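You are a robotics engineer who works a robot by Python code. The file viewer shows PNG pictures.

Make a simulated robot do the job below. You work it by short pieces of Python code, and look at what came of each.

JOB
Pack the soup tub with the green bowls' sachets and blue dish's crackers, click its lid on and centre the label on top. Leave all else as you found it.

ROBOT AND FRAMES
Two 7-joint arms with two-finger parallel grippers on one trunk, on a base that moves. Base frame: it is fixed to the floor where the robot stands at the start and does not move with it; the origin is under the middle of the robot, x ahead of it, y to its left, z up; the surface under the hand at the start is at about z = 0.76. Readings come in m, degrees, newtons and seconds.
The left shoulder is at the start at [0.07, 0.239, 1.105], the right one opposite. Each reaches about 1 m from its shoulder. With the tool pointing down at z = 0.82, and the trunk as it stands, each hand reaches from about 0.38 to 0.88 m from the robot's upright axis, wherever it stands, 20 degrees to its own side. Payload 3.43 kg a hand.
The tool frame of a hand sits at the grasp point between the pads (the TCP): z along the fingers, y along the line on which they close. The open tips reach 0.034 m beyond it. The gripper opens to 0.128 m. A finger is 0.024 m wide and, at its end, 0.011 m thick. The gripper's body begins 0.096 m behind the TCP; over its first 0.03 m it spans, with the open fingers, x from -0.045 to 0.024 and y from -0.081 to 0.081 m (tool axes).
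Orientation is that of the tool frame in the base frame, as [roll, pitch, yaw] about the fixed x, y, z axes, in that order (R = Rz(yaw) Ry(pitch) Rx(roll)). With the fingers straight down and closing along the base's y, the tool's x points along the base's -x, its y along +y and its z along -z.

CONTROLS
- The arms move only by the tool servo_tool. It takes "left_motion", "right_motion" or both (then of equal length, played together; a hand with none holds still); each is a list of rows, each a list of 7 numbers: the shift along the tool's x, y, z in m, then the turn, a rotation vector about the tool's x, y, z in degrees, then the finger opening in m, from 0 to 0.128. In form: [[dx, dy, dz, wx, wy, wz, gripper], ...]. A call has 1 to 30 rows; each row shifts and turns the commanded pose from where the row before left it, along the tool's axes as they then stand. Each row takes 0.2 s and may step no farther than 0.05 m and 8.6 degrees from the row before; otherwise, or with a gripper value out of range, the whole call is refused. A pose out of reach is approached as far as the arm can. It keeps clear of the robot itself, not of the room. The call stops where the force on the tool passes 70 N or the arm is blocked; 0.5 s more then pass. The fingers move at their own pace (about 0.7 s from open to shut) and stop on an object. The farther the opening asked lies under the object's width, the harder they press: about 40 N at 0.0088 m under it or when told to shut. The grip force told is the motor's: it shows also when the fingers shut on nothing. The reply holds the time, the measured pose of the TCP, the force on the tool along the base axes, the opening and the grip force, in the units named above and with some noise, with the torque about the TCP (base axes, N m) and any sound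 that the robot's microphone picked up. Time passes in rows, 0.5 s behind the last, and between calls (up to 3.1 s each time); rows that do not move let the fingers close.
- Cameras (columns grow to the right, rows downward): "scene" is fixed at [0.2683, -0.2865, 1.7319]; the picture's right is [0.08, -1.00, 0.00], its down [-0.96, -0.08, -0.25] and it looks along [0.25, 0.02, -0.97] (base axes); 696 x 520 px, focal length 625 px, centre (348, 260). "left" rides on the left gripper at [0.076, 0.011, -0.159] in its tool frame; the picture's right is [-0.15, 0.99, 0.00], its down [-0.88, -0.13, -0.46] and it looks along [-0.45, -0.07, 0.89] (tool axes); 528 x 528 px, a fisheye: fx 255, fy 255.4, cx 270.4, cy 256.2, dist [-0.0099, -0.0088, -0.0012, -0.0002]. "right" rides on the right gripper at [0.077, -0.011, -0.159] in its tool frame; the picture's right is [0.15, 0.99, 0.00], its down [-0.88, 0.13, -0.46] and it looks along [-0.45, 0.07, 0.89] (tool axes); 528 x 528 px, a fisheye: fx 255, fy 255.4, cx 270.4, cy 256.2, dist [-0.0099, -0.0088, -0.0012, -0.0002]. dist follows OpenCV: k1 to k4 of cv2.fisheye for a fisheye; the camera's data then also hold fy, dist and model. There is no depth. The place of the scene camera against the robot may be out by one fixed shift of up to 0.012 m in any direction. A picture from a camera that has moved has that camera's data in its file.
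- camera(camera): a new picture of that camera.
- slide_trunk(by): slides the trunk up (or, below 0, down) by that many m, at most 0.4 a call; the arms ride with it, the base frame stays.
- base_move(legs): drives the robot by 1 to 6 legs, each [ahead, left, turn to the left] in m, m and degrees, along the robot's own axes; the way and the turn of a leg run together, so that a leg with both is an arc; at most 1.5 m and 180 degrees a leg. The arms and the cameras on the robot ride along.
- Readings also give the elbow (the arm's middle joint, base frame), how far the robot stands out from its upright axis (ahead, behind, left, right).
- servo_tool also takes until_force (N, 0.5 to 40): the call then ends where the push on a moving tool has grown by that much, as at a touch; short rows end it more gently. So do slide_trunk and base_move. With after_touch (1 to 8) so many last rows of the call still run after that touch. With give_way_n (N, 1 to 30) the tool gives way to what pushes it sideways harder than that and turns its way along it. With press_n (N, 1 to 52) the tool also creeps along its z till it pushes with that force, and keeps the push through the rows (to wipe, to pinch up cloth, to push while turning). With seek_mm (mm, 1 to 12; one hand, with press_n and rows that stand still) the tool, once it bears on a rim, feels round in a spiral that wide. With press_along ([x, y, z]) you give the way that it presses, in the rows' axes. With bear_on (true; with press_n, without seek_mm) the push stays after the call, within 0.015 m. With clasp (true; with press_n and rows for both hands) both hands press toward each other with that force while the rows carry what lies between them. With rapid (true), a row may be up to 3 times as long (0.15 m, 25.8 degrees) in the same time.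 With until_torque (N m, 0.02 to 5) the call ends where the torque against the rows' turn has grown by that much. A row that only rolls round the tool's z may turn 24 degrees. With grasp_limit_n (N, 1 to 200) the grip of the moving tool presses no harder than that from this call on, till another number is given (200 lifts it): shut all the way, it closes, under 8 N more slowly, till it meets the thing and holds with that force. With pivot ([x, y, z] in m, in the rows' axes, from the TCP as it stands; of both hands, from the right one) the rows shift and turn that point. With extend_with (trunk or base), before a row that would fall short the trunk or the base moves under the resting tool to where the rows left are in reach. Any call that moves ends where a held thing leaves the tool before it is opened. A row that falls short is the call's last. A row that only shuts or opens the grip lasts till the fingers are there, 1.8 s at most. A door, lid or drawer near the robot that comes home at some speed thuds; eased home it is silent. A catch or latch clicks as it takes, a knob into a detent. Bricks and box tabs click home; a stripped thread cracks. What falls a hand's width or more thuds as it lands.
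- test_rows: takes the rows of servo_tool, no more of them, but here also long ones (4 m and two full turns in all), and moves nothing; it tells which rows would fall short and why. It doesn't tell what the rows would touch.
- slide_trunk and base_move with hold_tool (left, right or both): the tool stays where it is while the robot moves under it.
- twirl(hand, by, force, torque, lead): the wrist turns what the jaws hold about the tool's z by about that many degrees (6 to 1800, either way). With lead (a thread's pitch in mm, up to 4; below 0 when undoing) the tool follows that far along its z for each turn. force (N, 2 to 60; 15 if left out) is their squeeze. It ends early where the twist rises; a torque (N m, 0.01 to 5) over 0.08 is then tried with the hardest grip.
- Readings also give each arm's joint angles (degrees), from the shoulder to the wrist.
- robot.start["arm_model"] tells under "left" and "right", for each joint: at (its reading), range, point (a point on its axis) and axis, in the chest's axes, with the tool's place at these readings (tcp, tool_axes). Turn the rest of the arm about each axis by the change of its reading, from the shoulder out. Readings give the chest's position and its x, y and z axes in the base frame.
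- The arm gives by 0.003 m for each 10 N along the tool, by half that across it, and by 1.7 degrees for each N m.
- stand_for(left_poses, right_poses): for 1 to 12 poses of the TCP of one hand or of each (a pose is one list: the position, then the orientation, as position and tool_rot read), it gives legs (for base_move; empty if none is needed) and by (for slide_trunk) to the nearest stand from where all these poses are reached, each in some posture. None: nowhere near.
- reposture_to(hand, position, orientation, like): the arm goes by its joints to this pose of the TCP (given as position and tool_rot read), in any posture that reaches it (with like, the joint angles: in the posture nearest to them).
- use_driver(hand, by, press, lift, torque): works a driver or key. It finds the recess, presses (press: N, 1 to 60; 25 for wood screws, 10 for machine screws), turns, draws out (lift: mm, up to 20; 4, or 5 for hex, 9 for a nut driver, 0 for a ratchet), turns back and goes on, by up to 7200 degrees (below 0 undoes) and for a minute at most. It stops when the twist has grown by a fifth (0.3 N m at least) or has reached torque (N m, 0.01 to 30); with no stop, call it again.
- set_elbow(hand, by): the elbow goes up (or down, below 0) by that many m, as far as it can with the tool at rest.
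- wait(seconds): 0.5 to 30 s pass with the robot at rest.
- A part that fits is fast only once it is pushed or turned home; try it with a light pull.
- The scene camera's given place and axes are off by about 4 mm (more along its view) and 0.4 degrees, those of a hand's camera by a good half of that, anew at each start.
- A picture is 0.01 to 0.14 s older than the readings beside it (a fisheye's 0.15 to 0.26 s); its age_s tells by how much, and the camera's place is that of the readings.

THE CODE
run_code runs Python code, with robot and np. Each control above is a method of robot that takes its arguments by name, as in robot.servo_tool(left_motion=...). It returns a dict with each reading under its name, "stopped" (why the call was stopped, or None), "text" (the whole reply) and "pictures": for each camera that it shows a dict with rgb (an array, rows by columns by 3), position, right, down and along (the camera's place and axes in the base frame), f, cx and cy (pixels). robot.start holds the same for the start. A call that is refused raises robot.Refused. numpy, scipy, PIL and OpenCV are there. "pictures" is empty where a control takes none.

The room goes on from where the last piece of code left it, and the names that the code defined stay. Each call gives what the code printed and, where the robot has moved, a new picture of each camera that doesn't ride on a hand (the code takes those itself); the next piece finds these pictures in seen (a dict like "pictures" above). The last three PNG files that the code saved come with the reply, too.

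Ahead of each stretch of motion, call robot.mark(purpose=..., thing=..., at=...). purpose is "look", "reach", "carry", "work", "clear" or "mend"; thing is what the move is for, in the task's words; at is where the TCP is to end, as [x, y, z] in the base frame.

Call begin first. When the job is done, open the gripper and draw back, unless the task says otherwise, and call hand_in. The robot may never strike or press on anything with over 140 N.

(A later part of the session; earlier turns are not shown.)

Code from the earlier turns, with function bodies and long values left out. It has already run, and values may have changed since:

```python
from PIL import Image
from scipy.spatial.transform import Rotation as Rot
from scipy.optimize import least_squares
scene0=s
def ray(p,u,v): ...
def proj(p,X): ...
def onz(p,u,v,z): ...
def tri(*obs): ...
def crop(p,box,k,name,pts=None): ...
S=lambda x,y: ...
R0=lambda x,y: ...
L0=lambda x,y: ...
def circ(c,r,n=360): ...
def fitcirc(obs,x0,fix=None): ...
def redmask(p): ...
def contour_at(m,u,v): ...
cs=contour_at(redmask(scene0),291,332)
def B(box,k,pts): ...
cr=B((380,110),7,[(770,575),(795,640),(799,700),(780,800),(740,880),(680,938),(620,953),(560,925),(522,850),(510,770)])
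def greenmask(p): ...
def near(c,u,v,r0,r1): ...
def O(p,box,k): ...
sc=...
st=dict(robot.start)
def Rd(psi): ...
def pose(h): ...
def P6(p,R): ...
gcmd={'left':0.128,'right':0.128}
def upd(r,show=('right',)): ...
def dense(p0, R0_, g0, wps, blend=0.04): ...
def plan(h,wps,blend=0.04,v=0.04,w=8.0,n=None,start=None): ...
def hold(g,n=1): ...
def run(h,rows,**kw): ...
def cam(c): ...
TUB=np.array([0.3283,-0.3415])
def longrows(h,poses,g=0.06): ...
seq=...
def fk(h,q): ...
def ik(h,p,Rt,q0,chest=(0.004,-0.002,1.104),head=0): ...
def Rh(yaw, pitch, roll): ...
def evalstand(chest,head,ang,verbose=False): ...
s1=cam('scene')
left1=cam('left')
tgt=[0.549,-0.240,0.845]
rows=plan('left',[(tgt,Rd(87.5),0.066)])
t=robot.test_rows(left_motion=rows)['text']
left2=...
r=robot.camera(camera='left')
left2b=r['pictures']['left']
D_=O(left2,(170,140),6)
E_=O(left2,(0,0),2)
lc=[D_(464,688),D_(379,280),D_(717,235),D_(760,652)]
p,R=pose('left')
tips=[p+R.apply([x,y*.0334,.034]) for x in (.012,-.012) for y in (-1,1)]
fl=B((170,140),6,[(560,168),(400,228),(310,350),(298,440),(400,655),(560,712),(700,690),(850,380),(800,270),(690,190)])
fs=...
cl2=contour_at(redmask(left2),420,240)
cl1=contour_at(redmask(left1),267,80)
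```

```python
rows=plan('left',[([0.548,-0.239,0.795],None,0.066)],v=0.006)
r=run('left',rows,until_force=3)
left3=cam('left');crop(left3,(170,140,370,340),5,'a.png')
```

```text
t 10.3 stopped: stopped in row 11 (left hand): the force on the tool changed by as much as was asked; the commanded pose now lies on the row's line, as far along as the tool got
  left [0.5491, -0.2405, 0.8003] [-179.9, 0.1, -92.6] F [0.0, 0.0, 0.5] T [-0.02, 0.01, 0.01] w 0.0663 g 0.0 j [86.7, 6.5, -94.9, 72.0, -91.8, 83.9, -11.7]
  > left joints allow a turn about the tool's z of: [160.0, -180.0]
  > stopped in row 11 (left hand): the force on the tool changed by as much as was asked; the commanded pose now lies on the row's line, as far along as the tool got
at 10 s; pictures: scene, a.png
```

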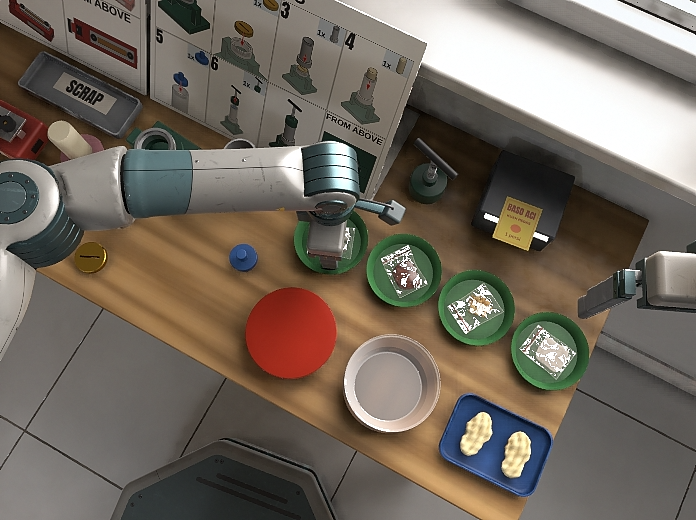

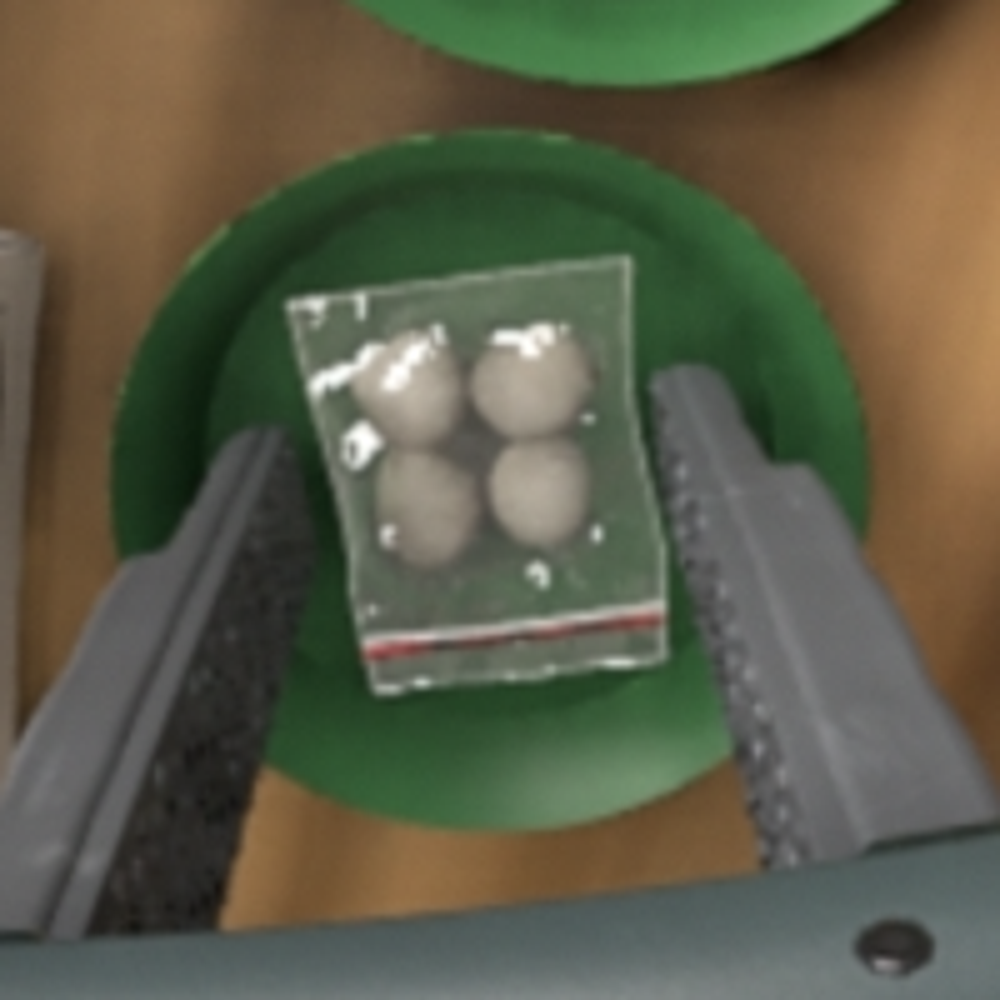

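```python
r=run('left',[[0,0.002,0.0005,0.06],[0,0,0,0,0,0,0.0]][1:] if False else [[0,0.002,0.0005,0,0,0,0.06],[0,0,0,0,0,0,0.0]],grasp_limit_n=6)
left4=cam('left');crop(left4,(170,140,370,340),5,'a.png')
```

```text
t 14.7 stopped: None
  left [0.5468, -0.2394, 0.7998] [179.9, 0.2, -92.6] F [-0.4, -0.2, -0.8] T [-0.03, 0.0, 0.03] w 0.0043 g 14.5 j [86.6, 6.6, -94.9, 72.4, -91.7, 84.0, -11.4]
  > left joints allow a turn about the tool's z of: [160.0, -180.0]
at 15 s; pictures: scene, a.png
```

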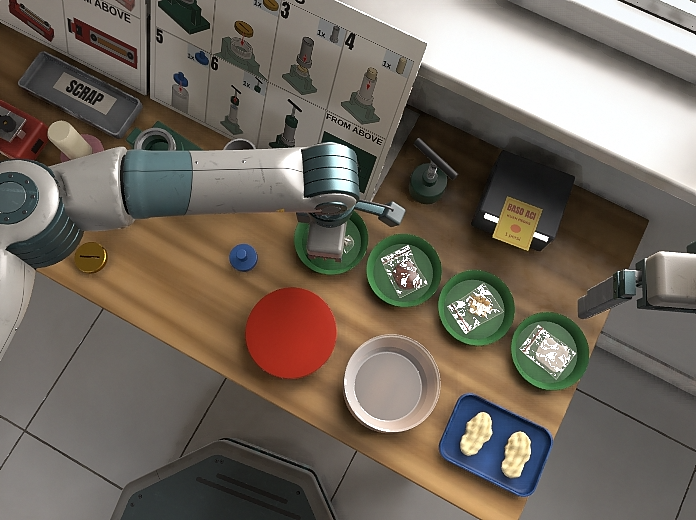

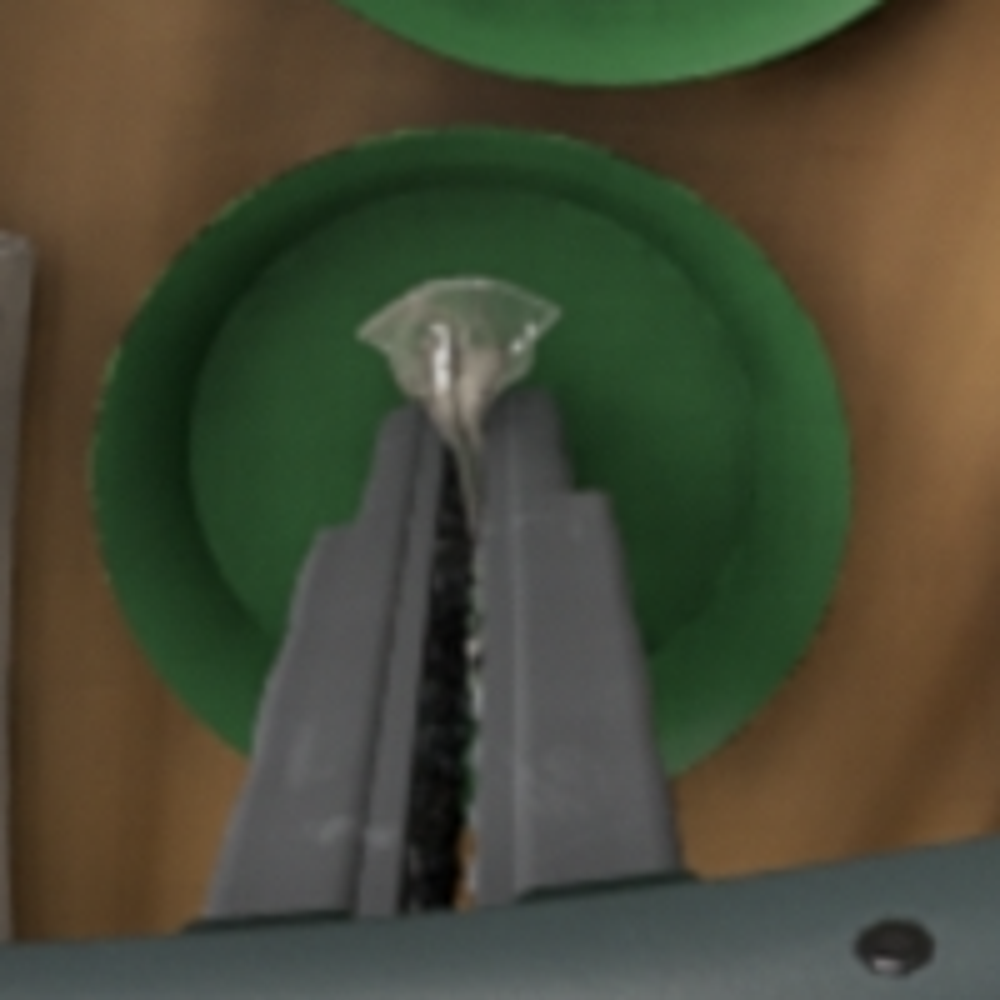

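```python
p,R=pose('left')
rows=plan('left',[([p[0],p[1],0.86],R,None),([0.45,-0.285,0.945],None,None),([*TUB,0.945],Rd(30),None),([*TUB,0.816],Rd(15),None)],blend=0.045)
t=robot.test_rows(left_motion=rows)['text'];print(len(rows),t)
if 'every row' in t:
    robot.mark(purpose='carry',thing="sachet to the soup tub",at=[*TUB,0.816])
    run('left',rows)
    left5=cam('left');Image.fromarray(left5['rgb']).resize((1056,1056),Image.LANCZOS).save('a.png')
```

```text
14 every row is in reach
t 17.9 stopped: None
  left [0.3292, -0.3422, 0.8173] [180.0, 0.0, -164.9] F [0.4, 0.4, -0.3] T [-0.01, -0.02, 0.01] w 0.0043 g 14.9 j [87.3, -8.3, -94.6, 88.5, -92.8, 85.7, -52.7]
  > left joints allow a turn about the tool's z of: [110.0, -230.0]
at 18 s; pictures: scene, a.png
```

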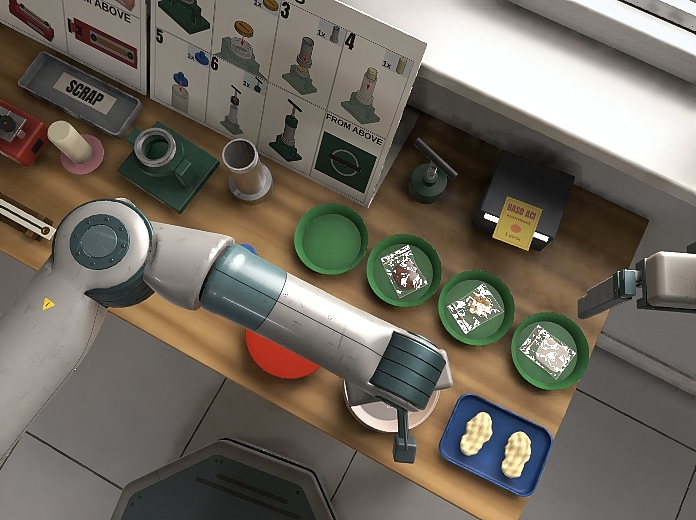

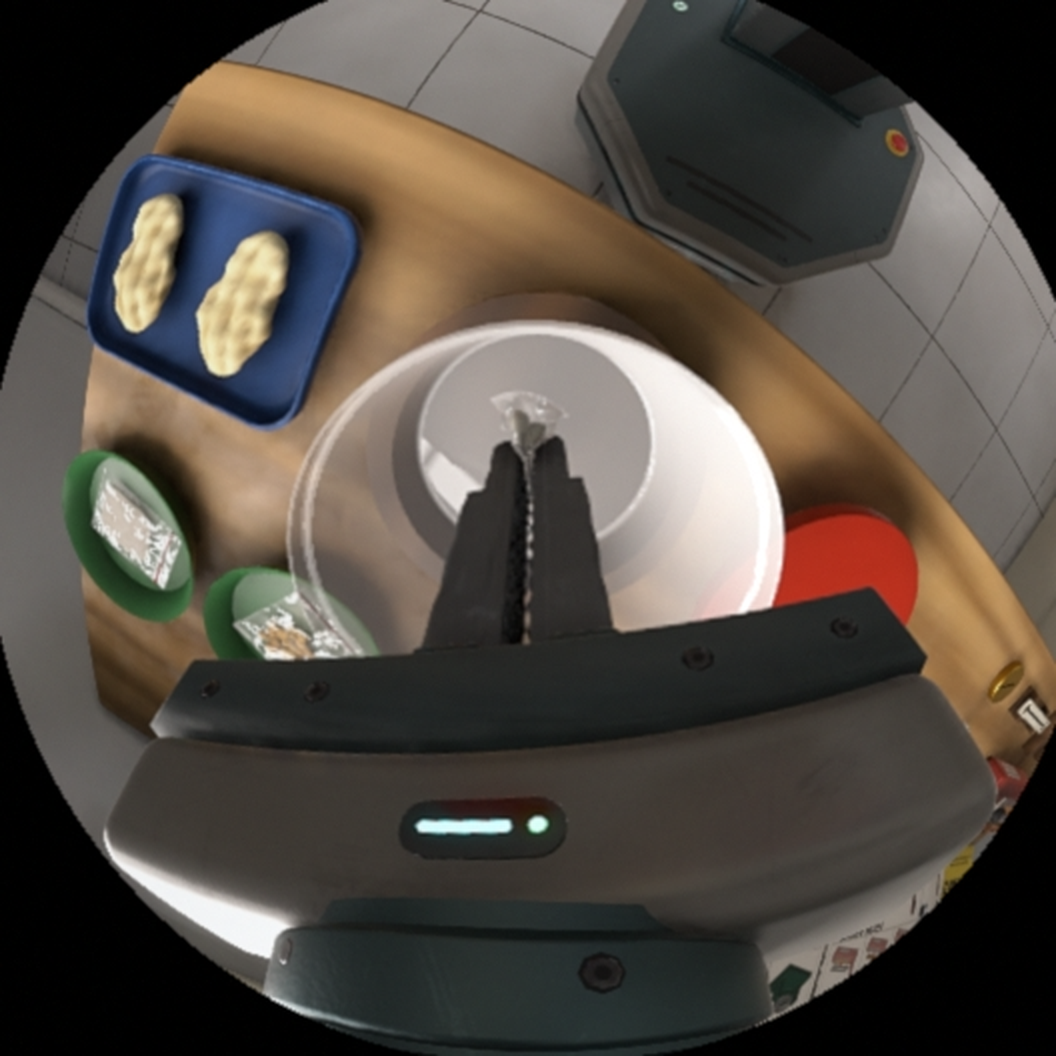

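```python
p,R=pose('left')
ANG=120;U=np.array([np.cos(np.radians(ANG)),np.sin(np.radians(ANG))]);LID=np.array([0.3938,-0.191])
wait_l=[*(LID+0.105*U),0.93]
pre=[[0,0,0.005,0,0,0,0.03],[0,0,0,0,0,0,0.056],[0,0,0,0,0,0,0.056]]
gcmd['left']=0.056
rows=pre+plan('left',[([p[0],p[1],0.945],R,None),(wait_l,Rd(ANG-180),0.056)],blend=0.04,start=(p+[0,0,-.005],R))
t=robot.test_rows(left_motion=rows)['text'];print(len(rows),t)
if 'every row' in t:
    robot.mark(purpose='clear',thing="sachet in the soup tub",at=wait_l)
    run('left',rows)
    left6=cam('left');Image.fromarray(left6['rgb']).resize((1056,1056),Image.LANCZOS).save('a.png')
    s2=cam('scene');crop(s2,(330,320,455,445),8,'b.png')
print(robot.test_rows(right_motion=longrows('right',[seq[i] for i in (0,1,2,3,4,5,6,7,8,9,10,13,14)]))['text'])
```

```text
18 every row is in reach
t 22.2 stopped: None
  left [0.3397, -0.0993, 0.9309] [-179.9, 0.5, 119.9] F [0.1, -0.5, -0.3] T [0.04, 0.01, -0.04] w 0.0565 g 0.1 j [92.7, 23.3, -81.6, 126.7, -82.8, 95.8, -120.9]
  > left joints allow a turn about the tool's z of: [50.0, -300.0]
right hand would fall short: row 6, 7, 9 (row 6: joint 1, 2 at its end (1 is at the shoulder); short by 0.115 m and 6.0 degrees; another posture of the arm reaches the last pose; with extend_with the robot looks for a place from which the rows are in reach)
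at 22 s; pictures: scene, a.png, b.png
```

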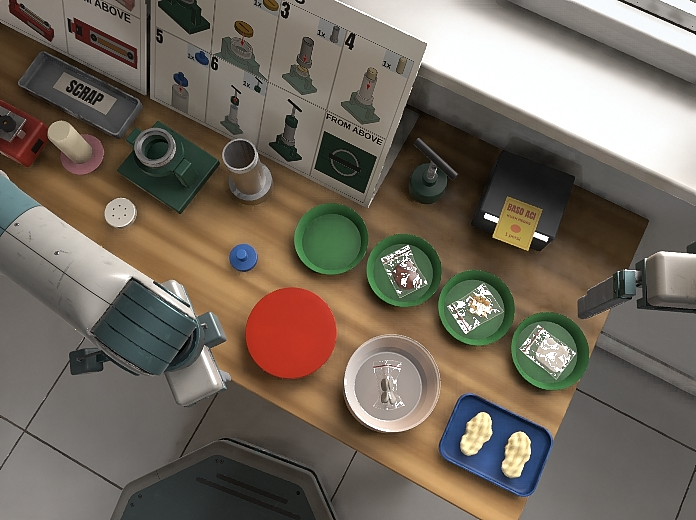

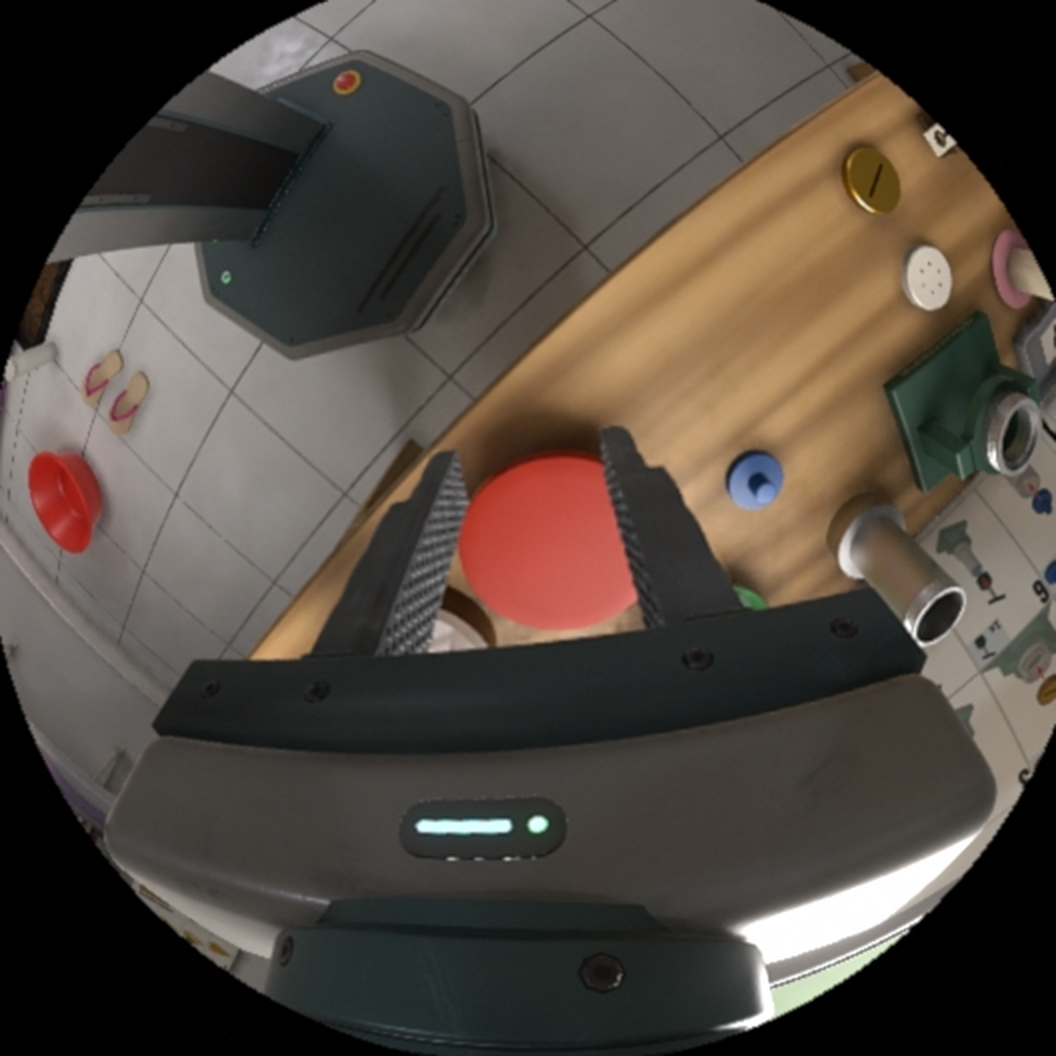

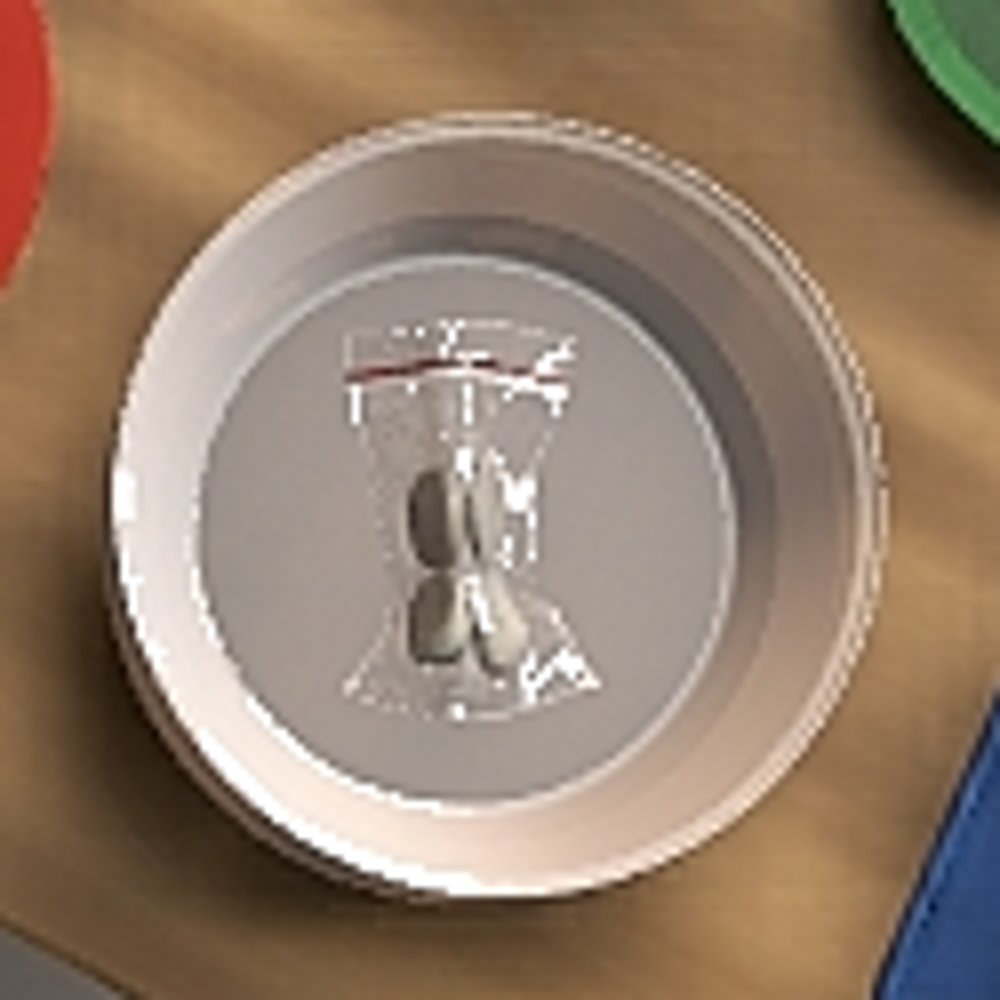

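```python
CH=np.array(st['chest position']);HD=st['robot x, y, heading'][2];H_=Rot.from_euler('z',HD,degrees=True);print(CH,HD)
q0=np.array(st['right_joint angles'])
for g in ([0,60,-10,90,70,-90,-30],[30,55,-40,90,70,-90,-30],[50,50,-60,90,75,-85,-30],[70,45,-80,90,75,-85,-30]):
    def res(q):
        a,b,_=fk('right',q)
        return np.r_[(H_.apply(a)+CH-[.398,-.586,.89])*1000,((H_.inv()*Rd(54.5)).inv()*Rot.from_matrix(b)).as_rotvec(degrees=True)*3,q[0]-g[0]]
    q=least_squares(res,np.array(g,float)).x
    print(q.round(1),(H_.apply(fk('right',q)[2][3])+CH).round(3))
    for t in (.2,.4,.6,.8,.9):
        a,b,_=fk('right',q0+(q-q0)*t);print('    ',(H_.apply(a)+CH).round(3),H_.apply(b[:,2]).round(2))
```

```text
[-0.0848 -0.031   1.104 ] -15.2
[  47.3   24.3    0.    97.1   28.2 -141.7  -64.7] [ 0.169 -0.529  0.866]
     [ 0.25  -0.784  1.06 ] [ 0.  -0.1 -1. ]
     [ 0.135 -0.843  0.975] [-0.03 -0.07 -1.  ]
     [ 0.142 -0.817  0.864] [-0.04  0.   -1.  ]
     [ 0.255 -0.726  0.818] [-0.03  0.03 -1.  ]
     [ 0.327 -0.661  0.837] [-0.    0.02 -1.  ]
[  48.4   23.7    0.    95.4   26.6 -142.7  -66. ] [ 0.177 -0.526  0.871]
     [ 0.249 -0.787  1.062] [ 0.   -0.1  -0.99]
     [ 0.132 -0.848  0.976] [-0.03 -0.07 -1.  ]
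     [ 0.14  -0.821  0.863] [-0.05  0.   -1.  ]
     [ 0.256 -0.729  0.818] [-0.04  0.04 -1.  ]
     [ 0.329 -0.663  0.838] [-0.02  0.03 -1.  ]
[  50.    31.7  -10.3   94.2   43.8 -137.2  -53.2] [ 0.152 -0.569  0.895]
     [ 0.253 -0.778  1.062] [ 0.   -0.07 -1.  ]
     [ 0.139 -0.832  0.98 ] [-0.03 -0.01 -1.  ]
     [ 0.146 -0.803  0.871] [-0.05  0.08 -1.  ]
     [ 0.257 -0.717  0.826] [-0.06  0.1  -0.99]
     [ 0.33  -0.656  0.844] [-0.04  0.06 -1.  ]
[  70.    54.2  -56.6   94.3   79.5 -107.5  -34.6] [ 0.084 -0.666  1.03 ]
     [ 0.257 -0.773  1.07 ] [ 0.03 -0.05 -1.  ]
     [ 0.149 -0.818  0.99 ] [ 0.04  0.05 -1.  ]
     [ 0.162 -0.78   0.884] [ 0.02  0.18 -0.98]
     [ 0.269 -0.693  0.84 ] [-0.02  0.2  -0.98]
     [ 0.335 -0.64   0.854] [-0.02  0.13 -0.99]
at 22 s; pictures: none, as the robot has not moved
```

```python
tg=[0.397,-0.586,0.90]
q,e,m,el=ik('right',tg,Rd(54.5),np.array([80,50,-75,95,85,-95,-30.]),CH,HD);print(q.round(),el)
robot.mark(purpose='reach',thing="sachet in the fourth green bowl",at=[0.397,-0.586,0.80])
try:
    r=upd(robot.reposture_to(hand='right',position=tg,orientation=P6(tg,Rd(54.5))[3:],like=[float(x) for x in q]))
    right1=cam('right');Image.fromarray(right1['rgb']).resize((1056,1056),Image.LANCZOS).save('a.png')
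except robot.Refused as ex: print('refused',ex)
```

```text
[ 102.   57. -103.   94.   96.  -87.  -34.] [ 0.0712 -0.675   1.1527]
t 30.2 stopped: None
  right [0.3956, -0.5862, 0.8992] [179.8, -0.1, -125.7] F [0.1, -0.6, -0.8] T [-0.01, 0.0, 0.02] w 0.1277 g 0.1 j [99.8, 58.0, -98.9, 95.4, 94.9, -89.0, -32.6]
at 30 s; pictures: scene, a.png
```

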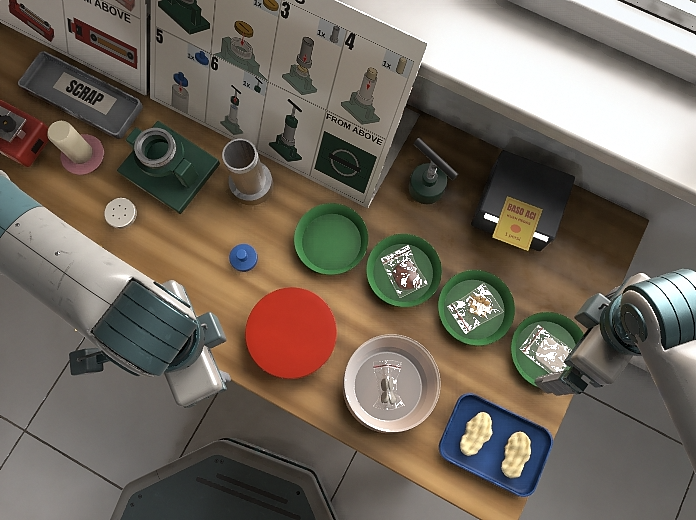

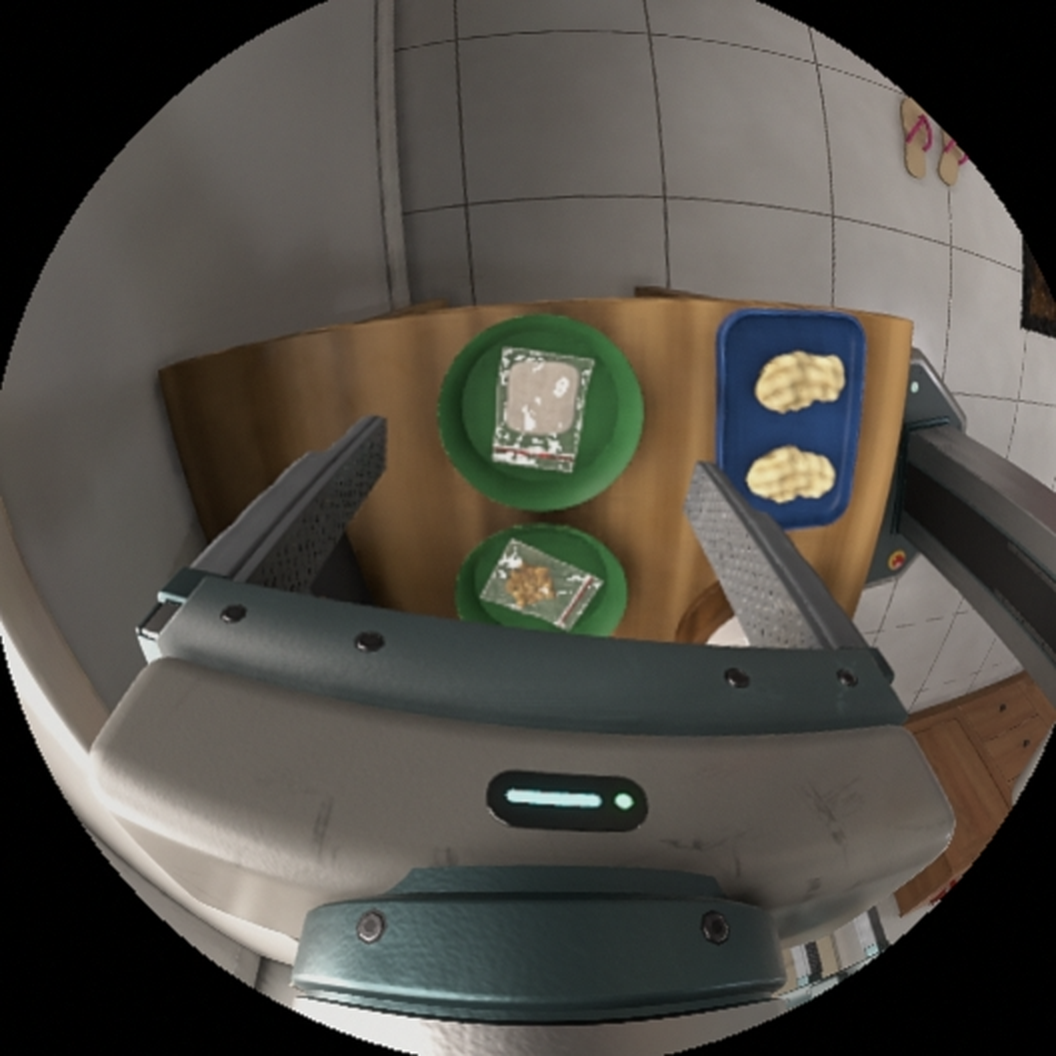

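```python
E_=O(right1,(0,0),2)
c4r=[E_(491,463),E_(502,346),E_(595,358),E_(574,473)]
for a,b in zip(sc[4],c4r): print(tri(a,b))
print(np.mean([onz(*b,.769) for b in c4r],0))
p,R=pose('right')
print((proj(right1,[p+R.apply([x,y*.064,.034]) for x in (.012,-.012) for y in (-1,1)])+.5)*2)
rows=plan('right',[([0.398,-0.585,0.845],Rd(54.5),0.062),([0.398,-0.585,0.8015],None,0.062)],v=0.022)
run('right',rows)
right2=cam('right');crop(right2,(170,140,370,340),5,'a.png')
```

```text
(array([ 0.4407, -0.5682,  0.7692]), [array([ 0.1, -0.1]), array([ 0.1, -0.1])])
(array([ 0.401 , -0.6275,  0.7669]), [array([ 0., -0.]), array([ 0., -0.])])
(array([ 0.3576, -0.5969,  0.7665]), [array([0.1, 0.4]), array([-0.4,  0.3])])
(array([ 0.3995, -0.5392,  0.7696]), [array([0. , 0.4]), array([-0.4,  0.2])])
[ 0.3994 -0.5831  0.769 ]
[[392.8521 416.7754]
 [701.3849 460.8091]
 [390.8039 471.2824]
 [686.7817 511.5419]]
t 31.9 stopped: None
  right [0.3998, -0.5851, 0.8008] [180.0, 0.2, -125.2] F [-0.6, 0.8, 0.7] T [-0.04, 0.01, -0.02] w 0.0616 g 0.1 j [92.0, 57.1, -102.5, 94.2, 90.2, -78.9, -33.1]
  > right joints allow a turn about the tool's z of: [200.0, -130.0]
at 32 s; pictures: scene, a.png
```

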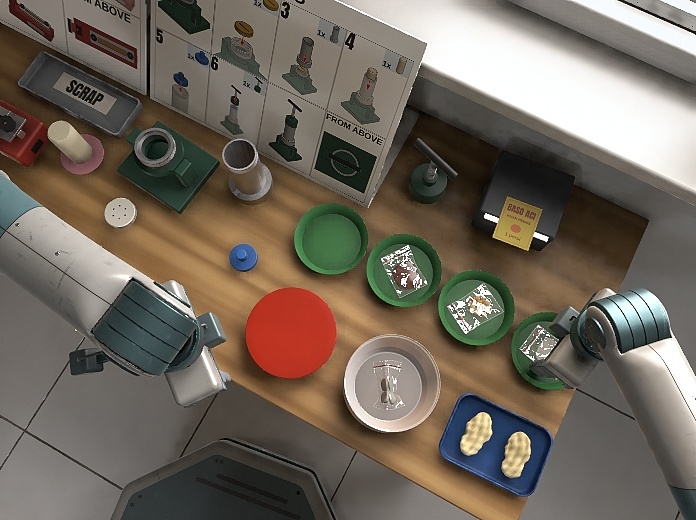

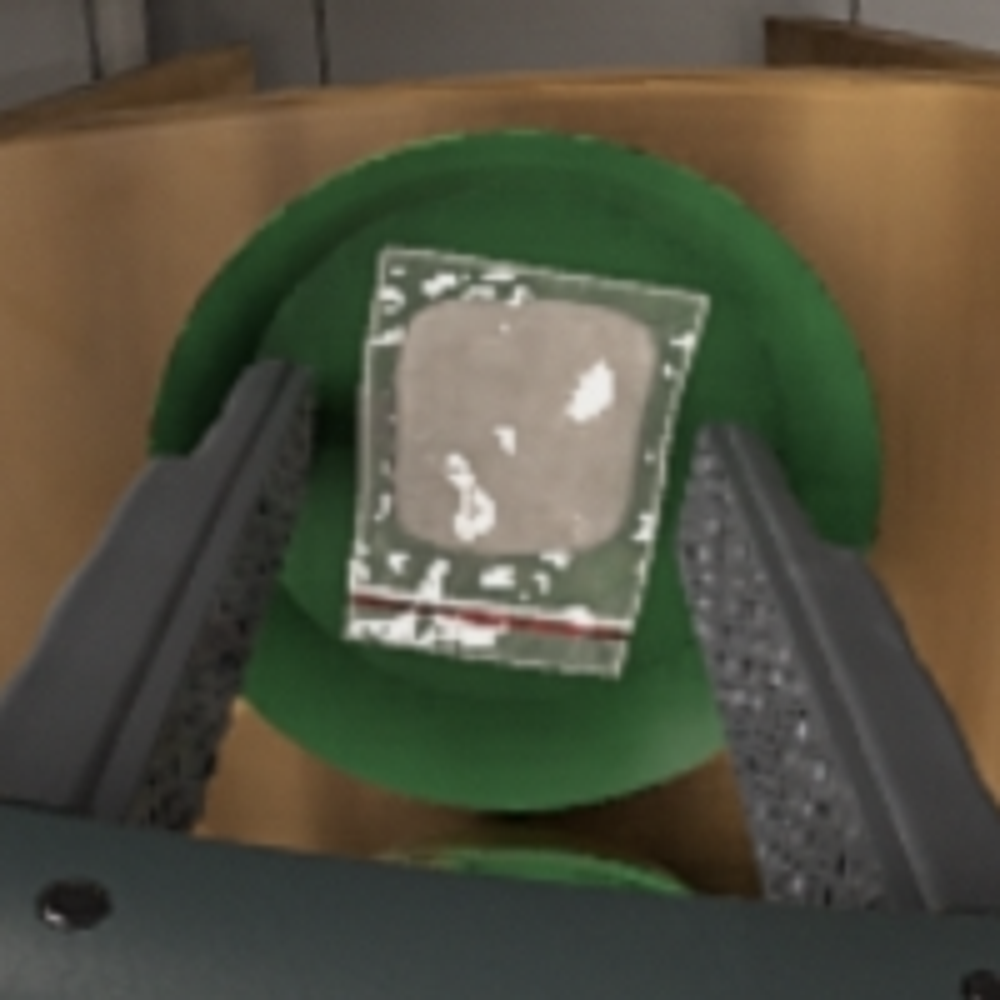

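```python
run('right',[[0,0.001,0.001,0,0,0,0.05],[0,0,0,0,0,0,0.02]],grasp_limit_n=6)
right3=cam('right');crop(right3,(170,140,370,340),5,'a.png')
```

```text
t 35.2 stopped: None
  right [0.3987, -0.5859, 0.7997] [180.0, 0.1, -125.2] F [0.2, 0.0, 0.8] T [0.02, -0.01, -0.01] w 0.02 g 0.6 j [91.8, 57.3, -102.3, 94.6, 89.9, -79.0, -32.7]
  > right joints allow a turn about the tool's z of: [200.0, -130.0]
at 35 s; pictures: scene, a.png
```

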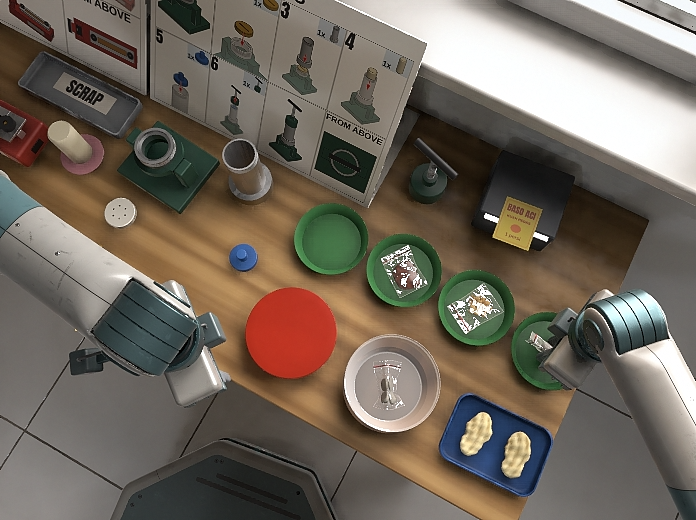

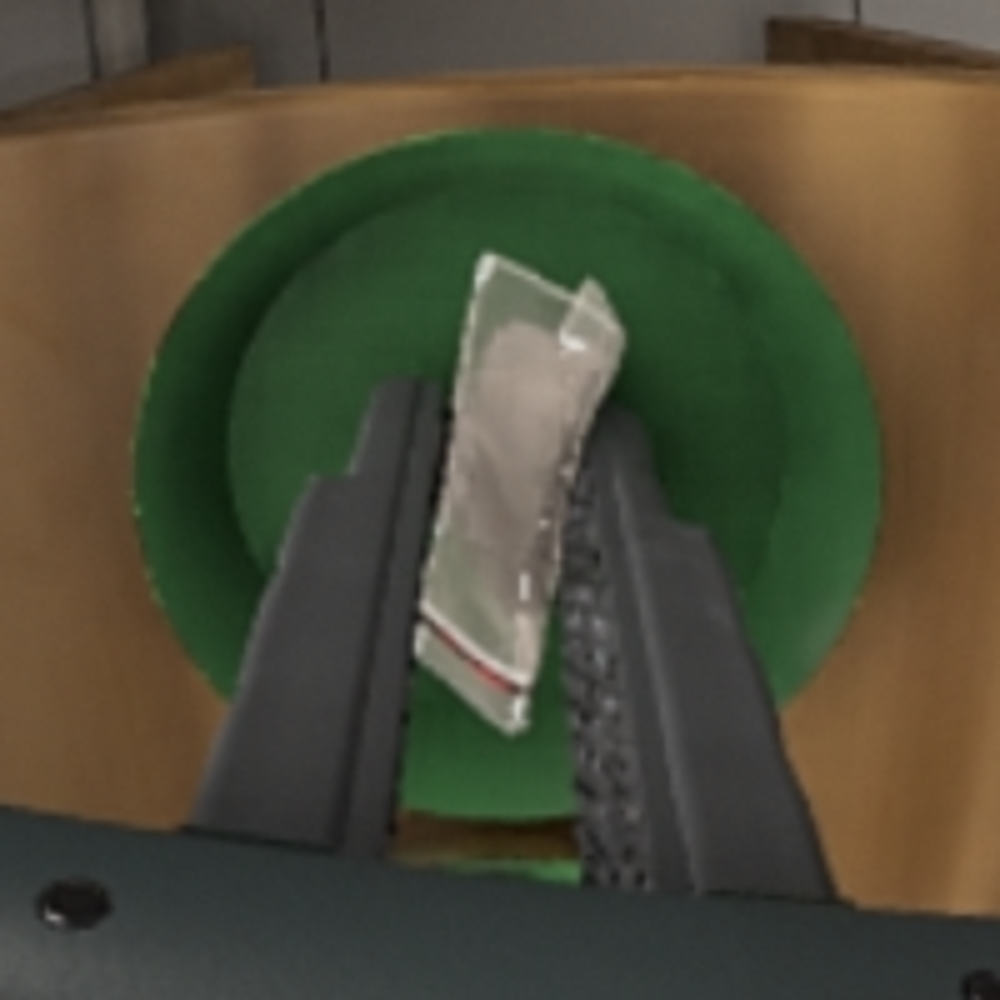

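```python
run('right',hold(0.010),grasp_limit_n=6)
right3=cam('right');crop(right3,(170,140,370,340),5,'a.png')
```

```text
t 36.1 stopped: None
  right [0.3988, -0.5862, 0.8001] [179.9, 0.1, -125.2] F [-0.3, 1.1, 0.2] T [0.01, 0.02, -0.03] w 0.0102 g 0.0 j [91.8, 57.3, -102.2, 94.4, 90.1, -79.1, -32.9]
  > left_mean force: [0.12, 0.15, -0.02]
  > right_mean force: [0.05, -0.06, 0.17]
  > right joints allow a turn about the tool's z of: [200.0, -130.0]
at 36 s; pictures: scene, a.png
```

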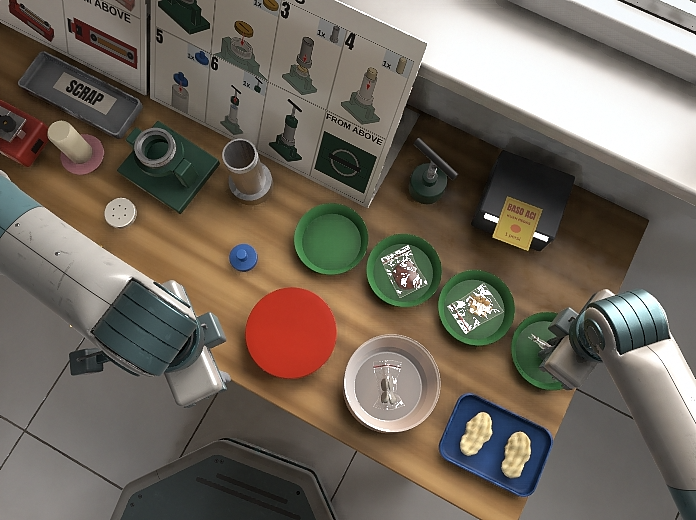

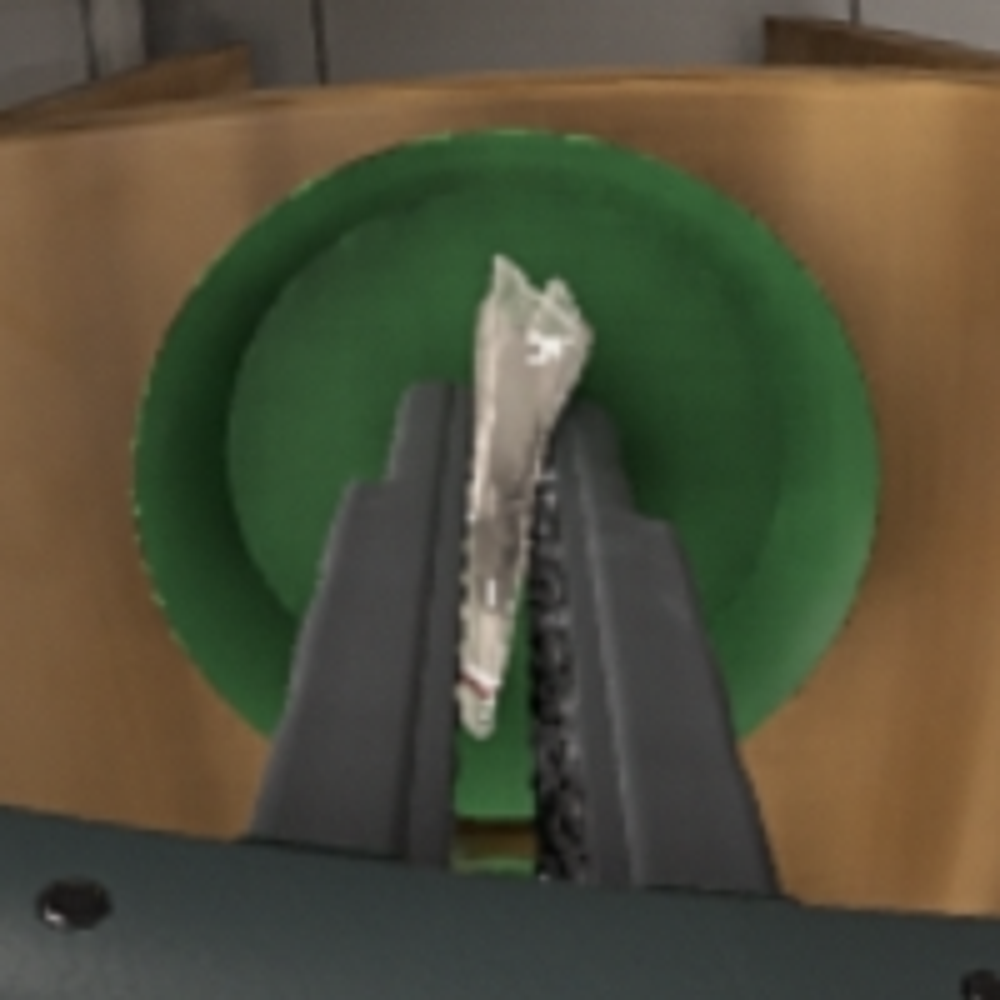

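```python
r=run('right',hold(0.002),grasp_limit_n=6)
def carry_in(h,off,z,psi,thing,top=0.945):
    p,R=pose(h);c=TUB+np.array(off);d=c-p[:2];L=np.linalg.norm(d);mid=c-d/L*min(0.13,L*0.8)
    rows=plan(h,[([p[0],p[1],0.865],R,None),([*mid,top],None,None),([*c,top],Rd(psi),None),([*c,z],None,None)],blend=0.04)
    t=robot.test_rows(**{h+'_motion':rows})['text'];print(len(rows),t)
    assert 'every row' in t
    robot.mark(purpose='carry',thing=thing,at=[*map(float,c),z])
    return run(h,rows)
if r['right_grip_force']>2:
    carry_in('right',[0.002,-0.017],0.824,5,'sachet to the soup tub')
right4=cam('right');Image.fromarray(right4['rgb']).resize((1056,1056),Image.LANCZOS).save('a.png')
```

```text
t 37.5 stopped: None
  right [0.3989, -0.5861, 0.7994] [-179.9, 0.0, -125.2] F [-0.4, -0.4, 0.2] T [0.0, 0.01, 0.02] w 0.0027 g 8.4 j [91.7, 57.3, -102.2, 94.6, 89.8, -79.0, -32.8]
  > left_mean force: [0.03, -0.1, -0.12]
  > right_mean force: [-0.03, -0.16, 0.26]
  > right joints allow a turn about the tool's z of: [200.0, -130.0]
13 every row is in reach
t 40.7 stopped: None
  right [0.3298, -0.3597, 0.826] [179.8, 0.2, -175.2] F [0.2, -0.5, 0.1] T [0.0, -0.02, 0.04] w 0.0027 g 7.9 j [95.3, 46.3, -103.6, 125.0, 87.1, -79.7, 58.4]
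  > right joints allow a turn about the tool's z of: [110.0, -230.0]
at 41 s; pictures: scene, a.png
```

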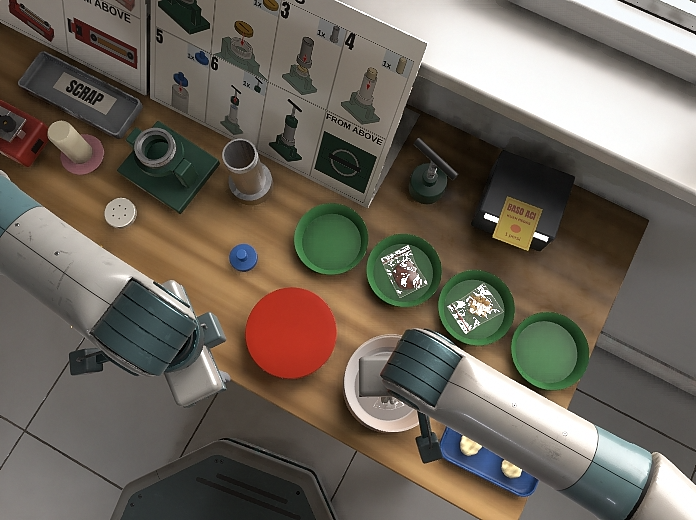

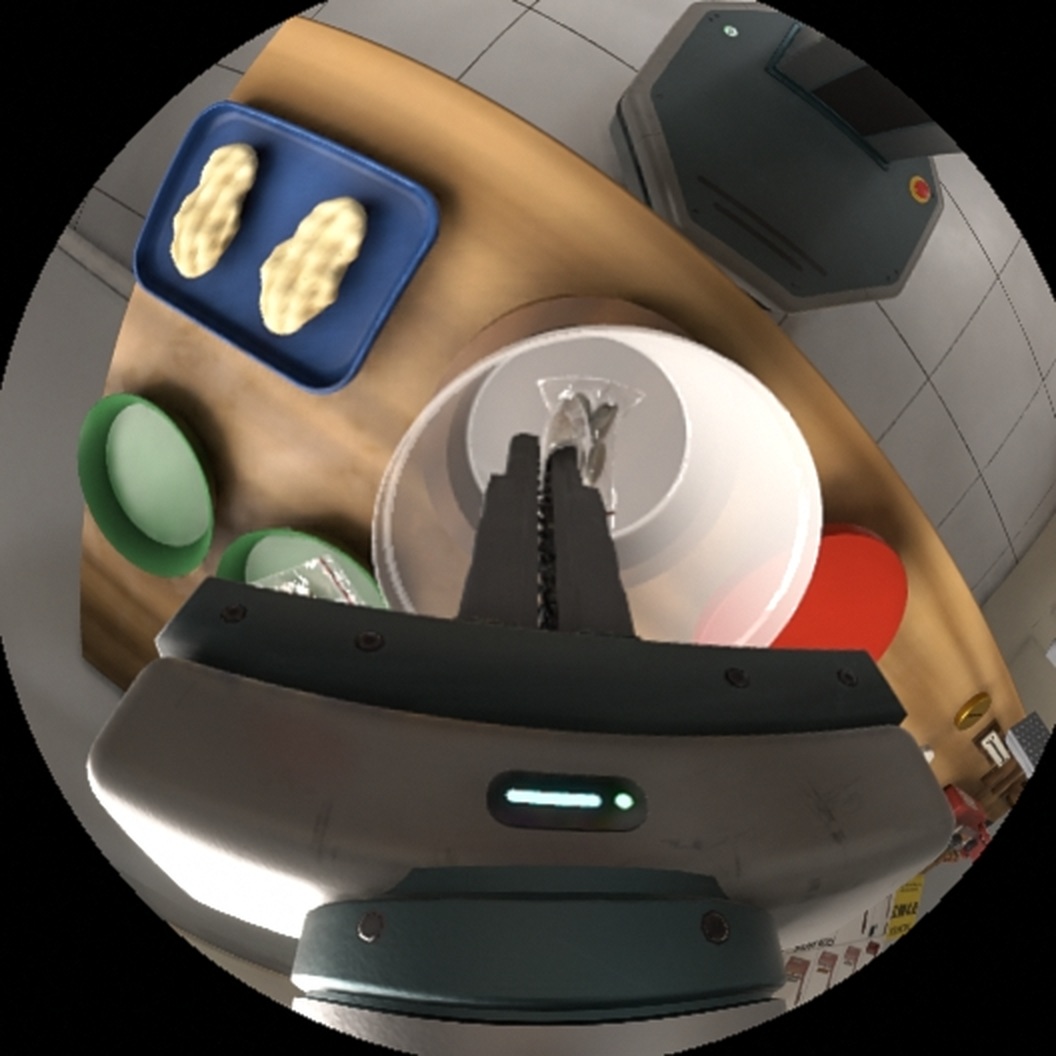

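```python
def release_go(h,tg,psi,g,thing,g1=0.034,dz=0.004,zend=None,top=0.94):
    p,R=pose(h)
    pre=[[0,0,dz,0,0,0,g1],[0,0,0,0,0,0,g1]]
    gcmd[h]=g1
    d=np.array(tg[:2])-TUB;L=np.linalg.norm(d);mid=TUB+d/L*min(0.13,0.9*L)
    rows=pre+plan(h,[([*TUB,p[2]+0.03],R,0.06),([*TUB,top],R,g),([*mid,top],None,g),([tg[0],tg[1],0.87],Rd(psi),g),([tg[0],tg[1],zend or tg[2]],None,g)],blend=0.035,start=(p+[0,0,-dz],R),v=0.035)
    t=robot.test_rows(**{h+'_motion':rows})['text'];print(len(rows),t)
    assert 'every row' in t
    robot.mark(purpose='reach',thing=thing,at=[*map(float,tg)])
    return run(h,rows)
release_go('right',[0.5065,-0.358,0.80],29,0.062,"sachet in the second green bowl",zend=0.82)
right5=cam('right');Image.fromarray(right5['rgb']).resize((1056,1056),Image.LANCZOS).save('a.png')
s2=cam('scene');crop(s2,(330,320,455,445),6,'b.png')
```

```text
15 every row is in reach
t 44.1 stopped: None
  right [0.5082, -0.3541, 0.8211] [179.8, -0.4, -151.0] F [0.3, 0.8, -0.8] T [-0.01, 0.01, 0.03] w 0.0602 g 0.2 j [92.4, 29.8, -100.5, 89.0, 92.2, -80.8, 14.7]
  > right joints allow a turn about the tool's z of: [160.0, -180.0]
at 44 s; pictures: scene, a.png, b.png
```

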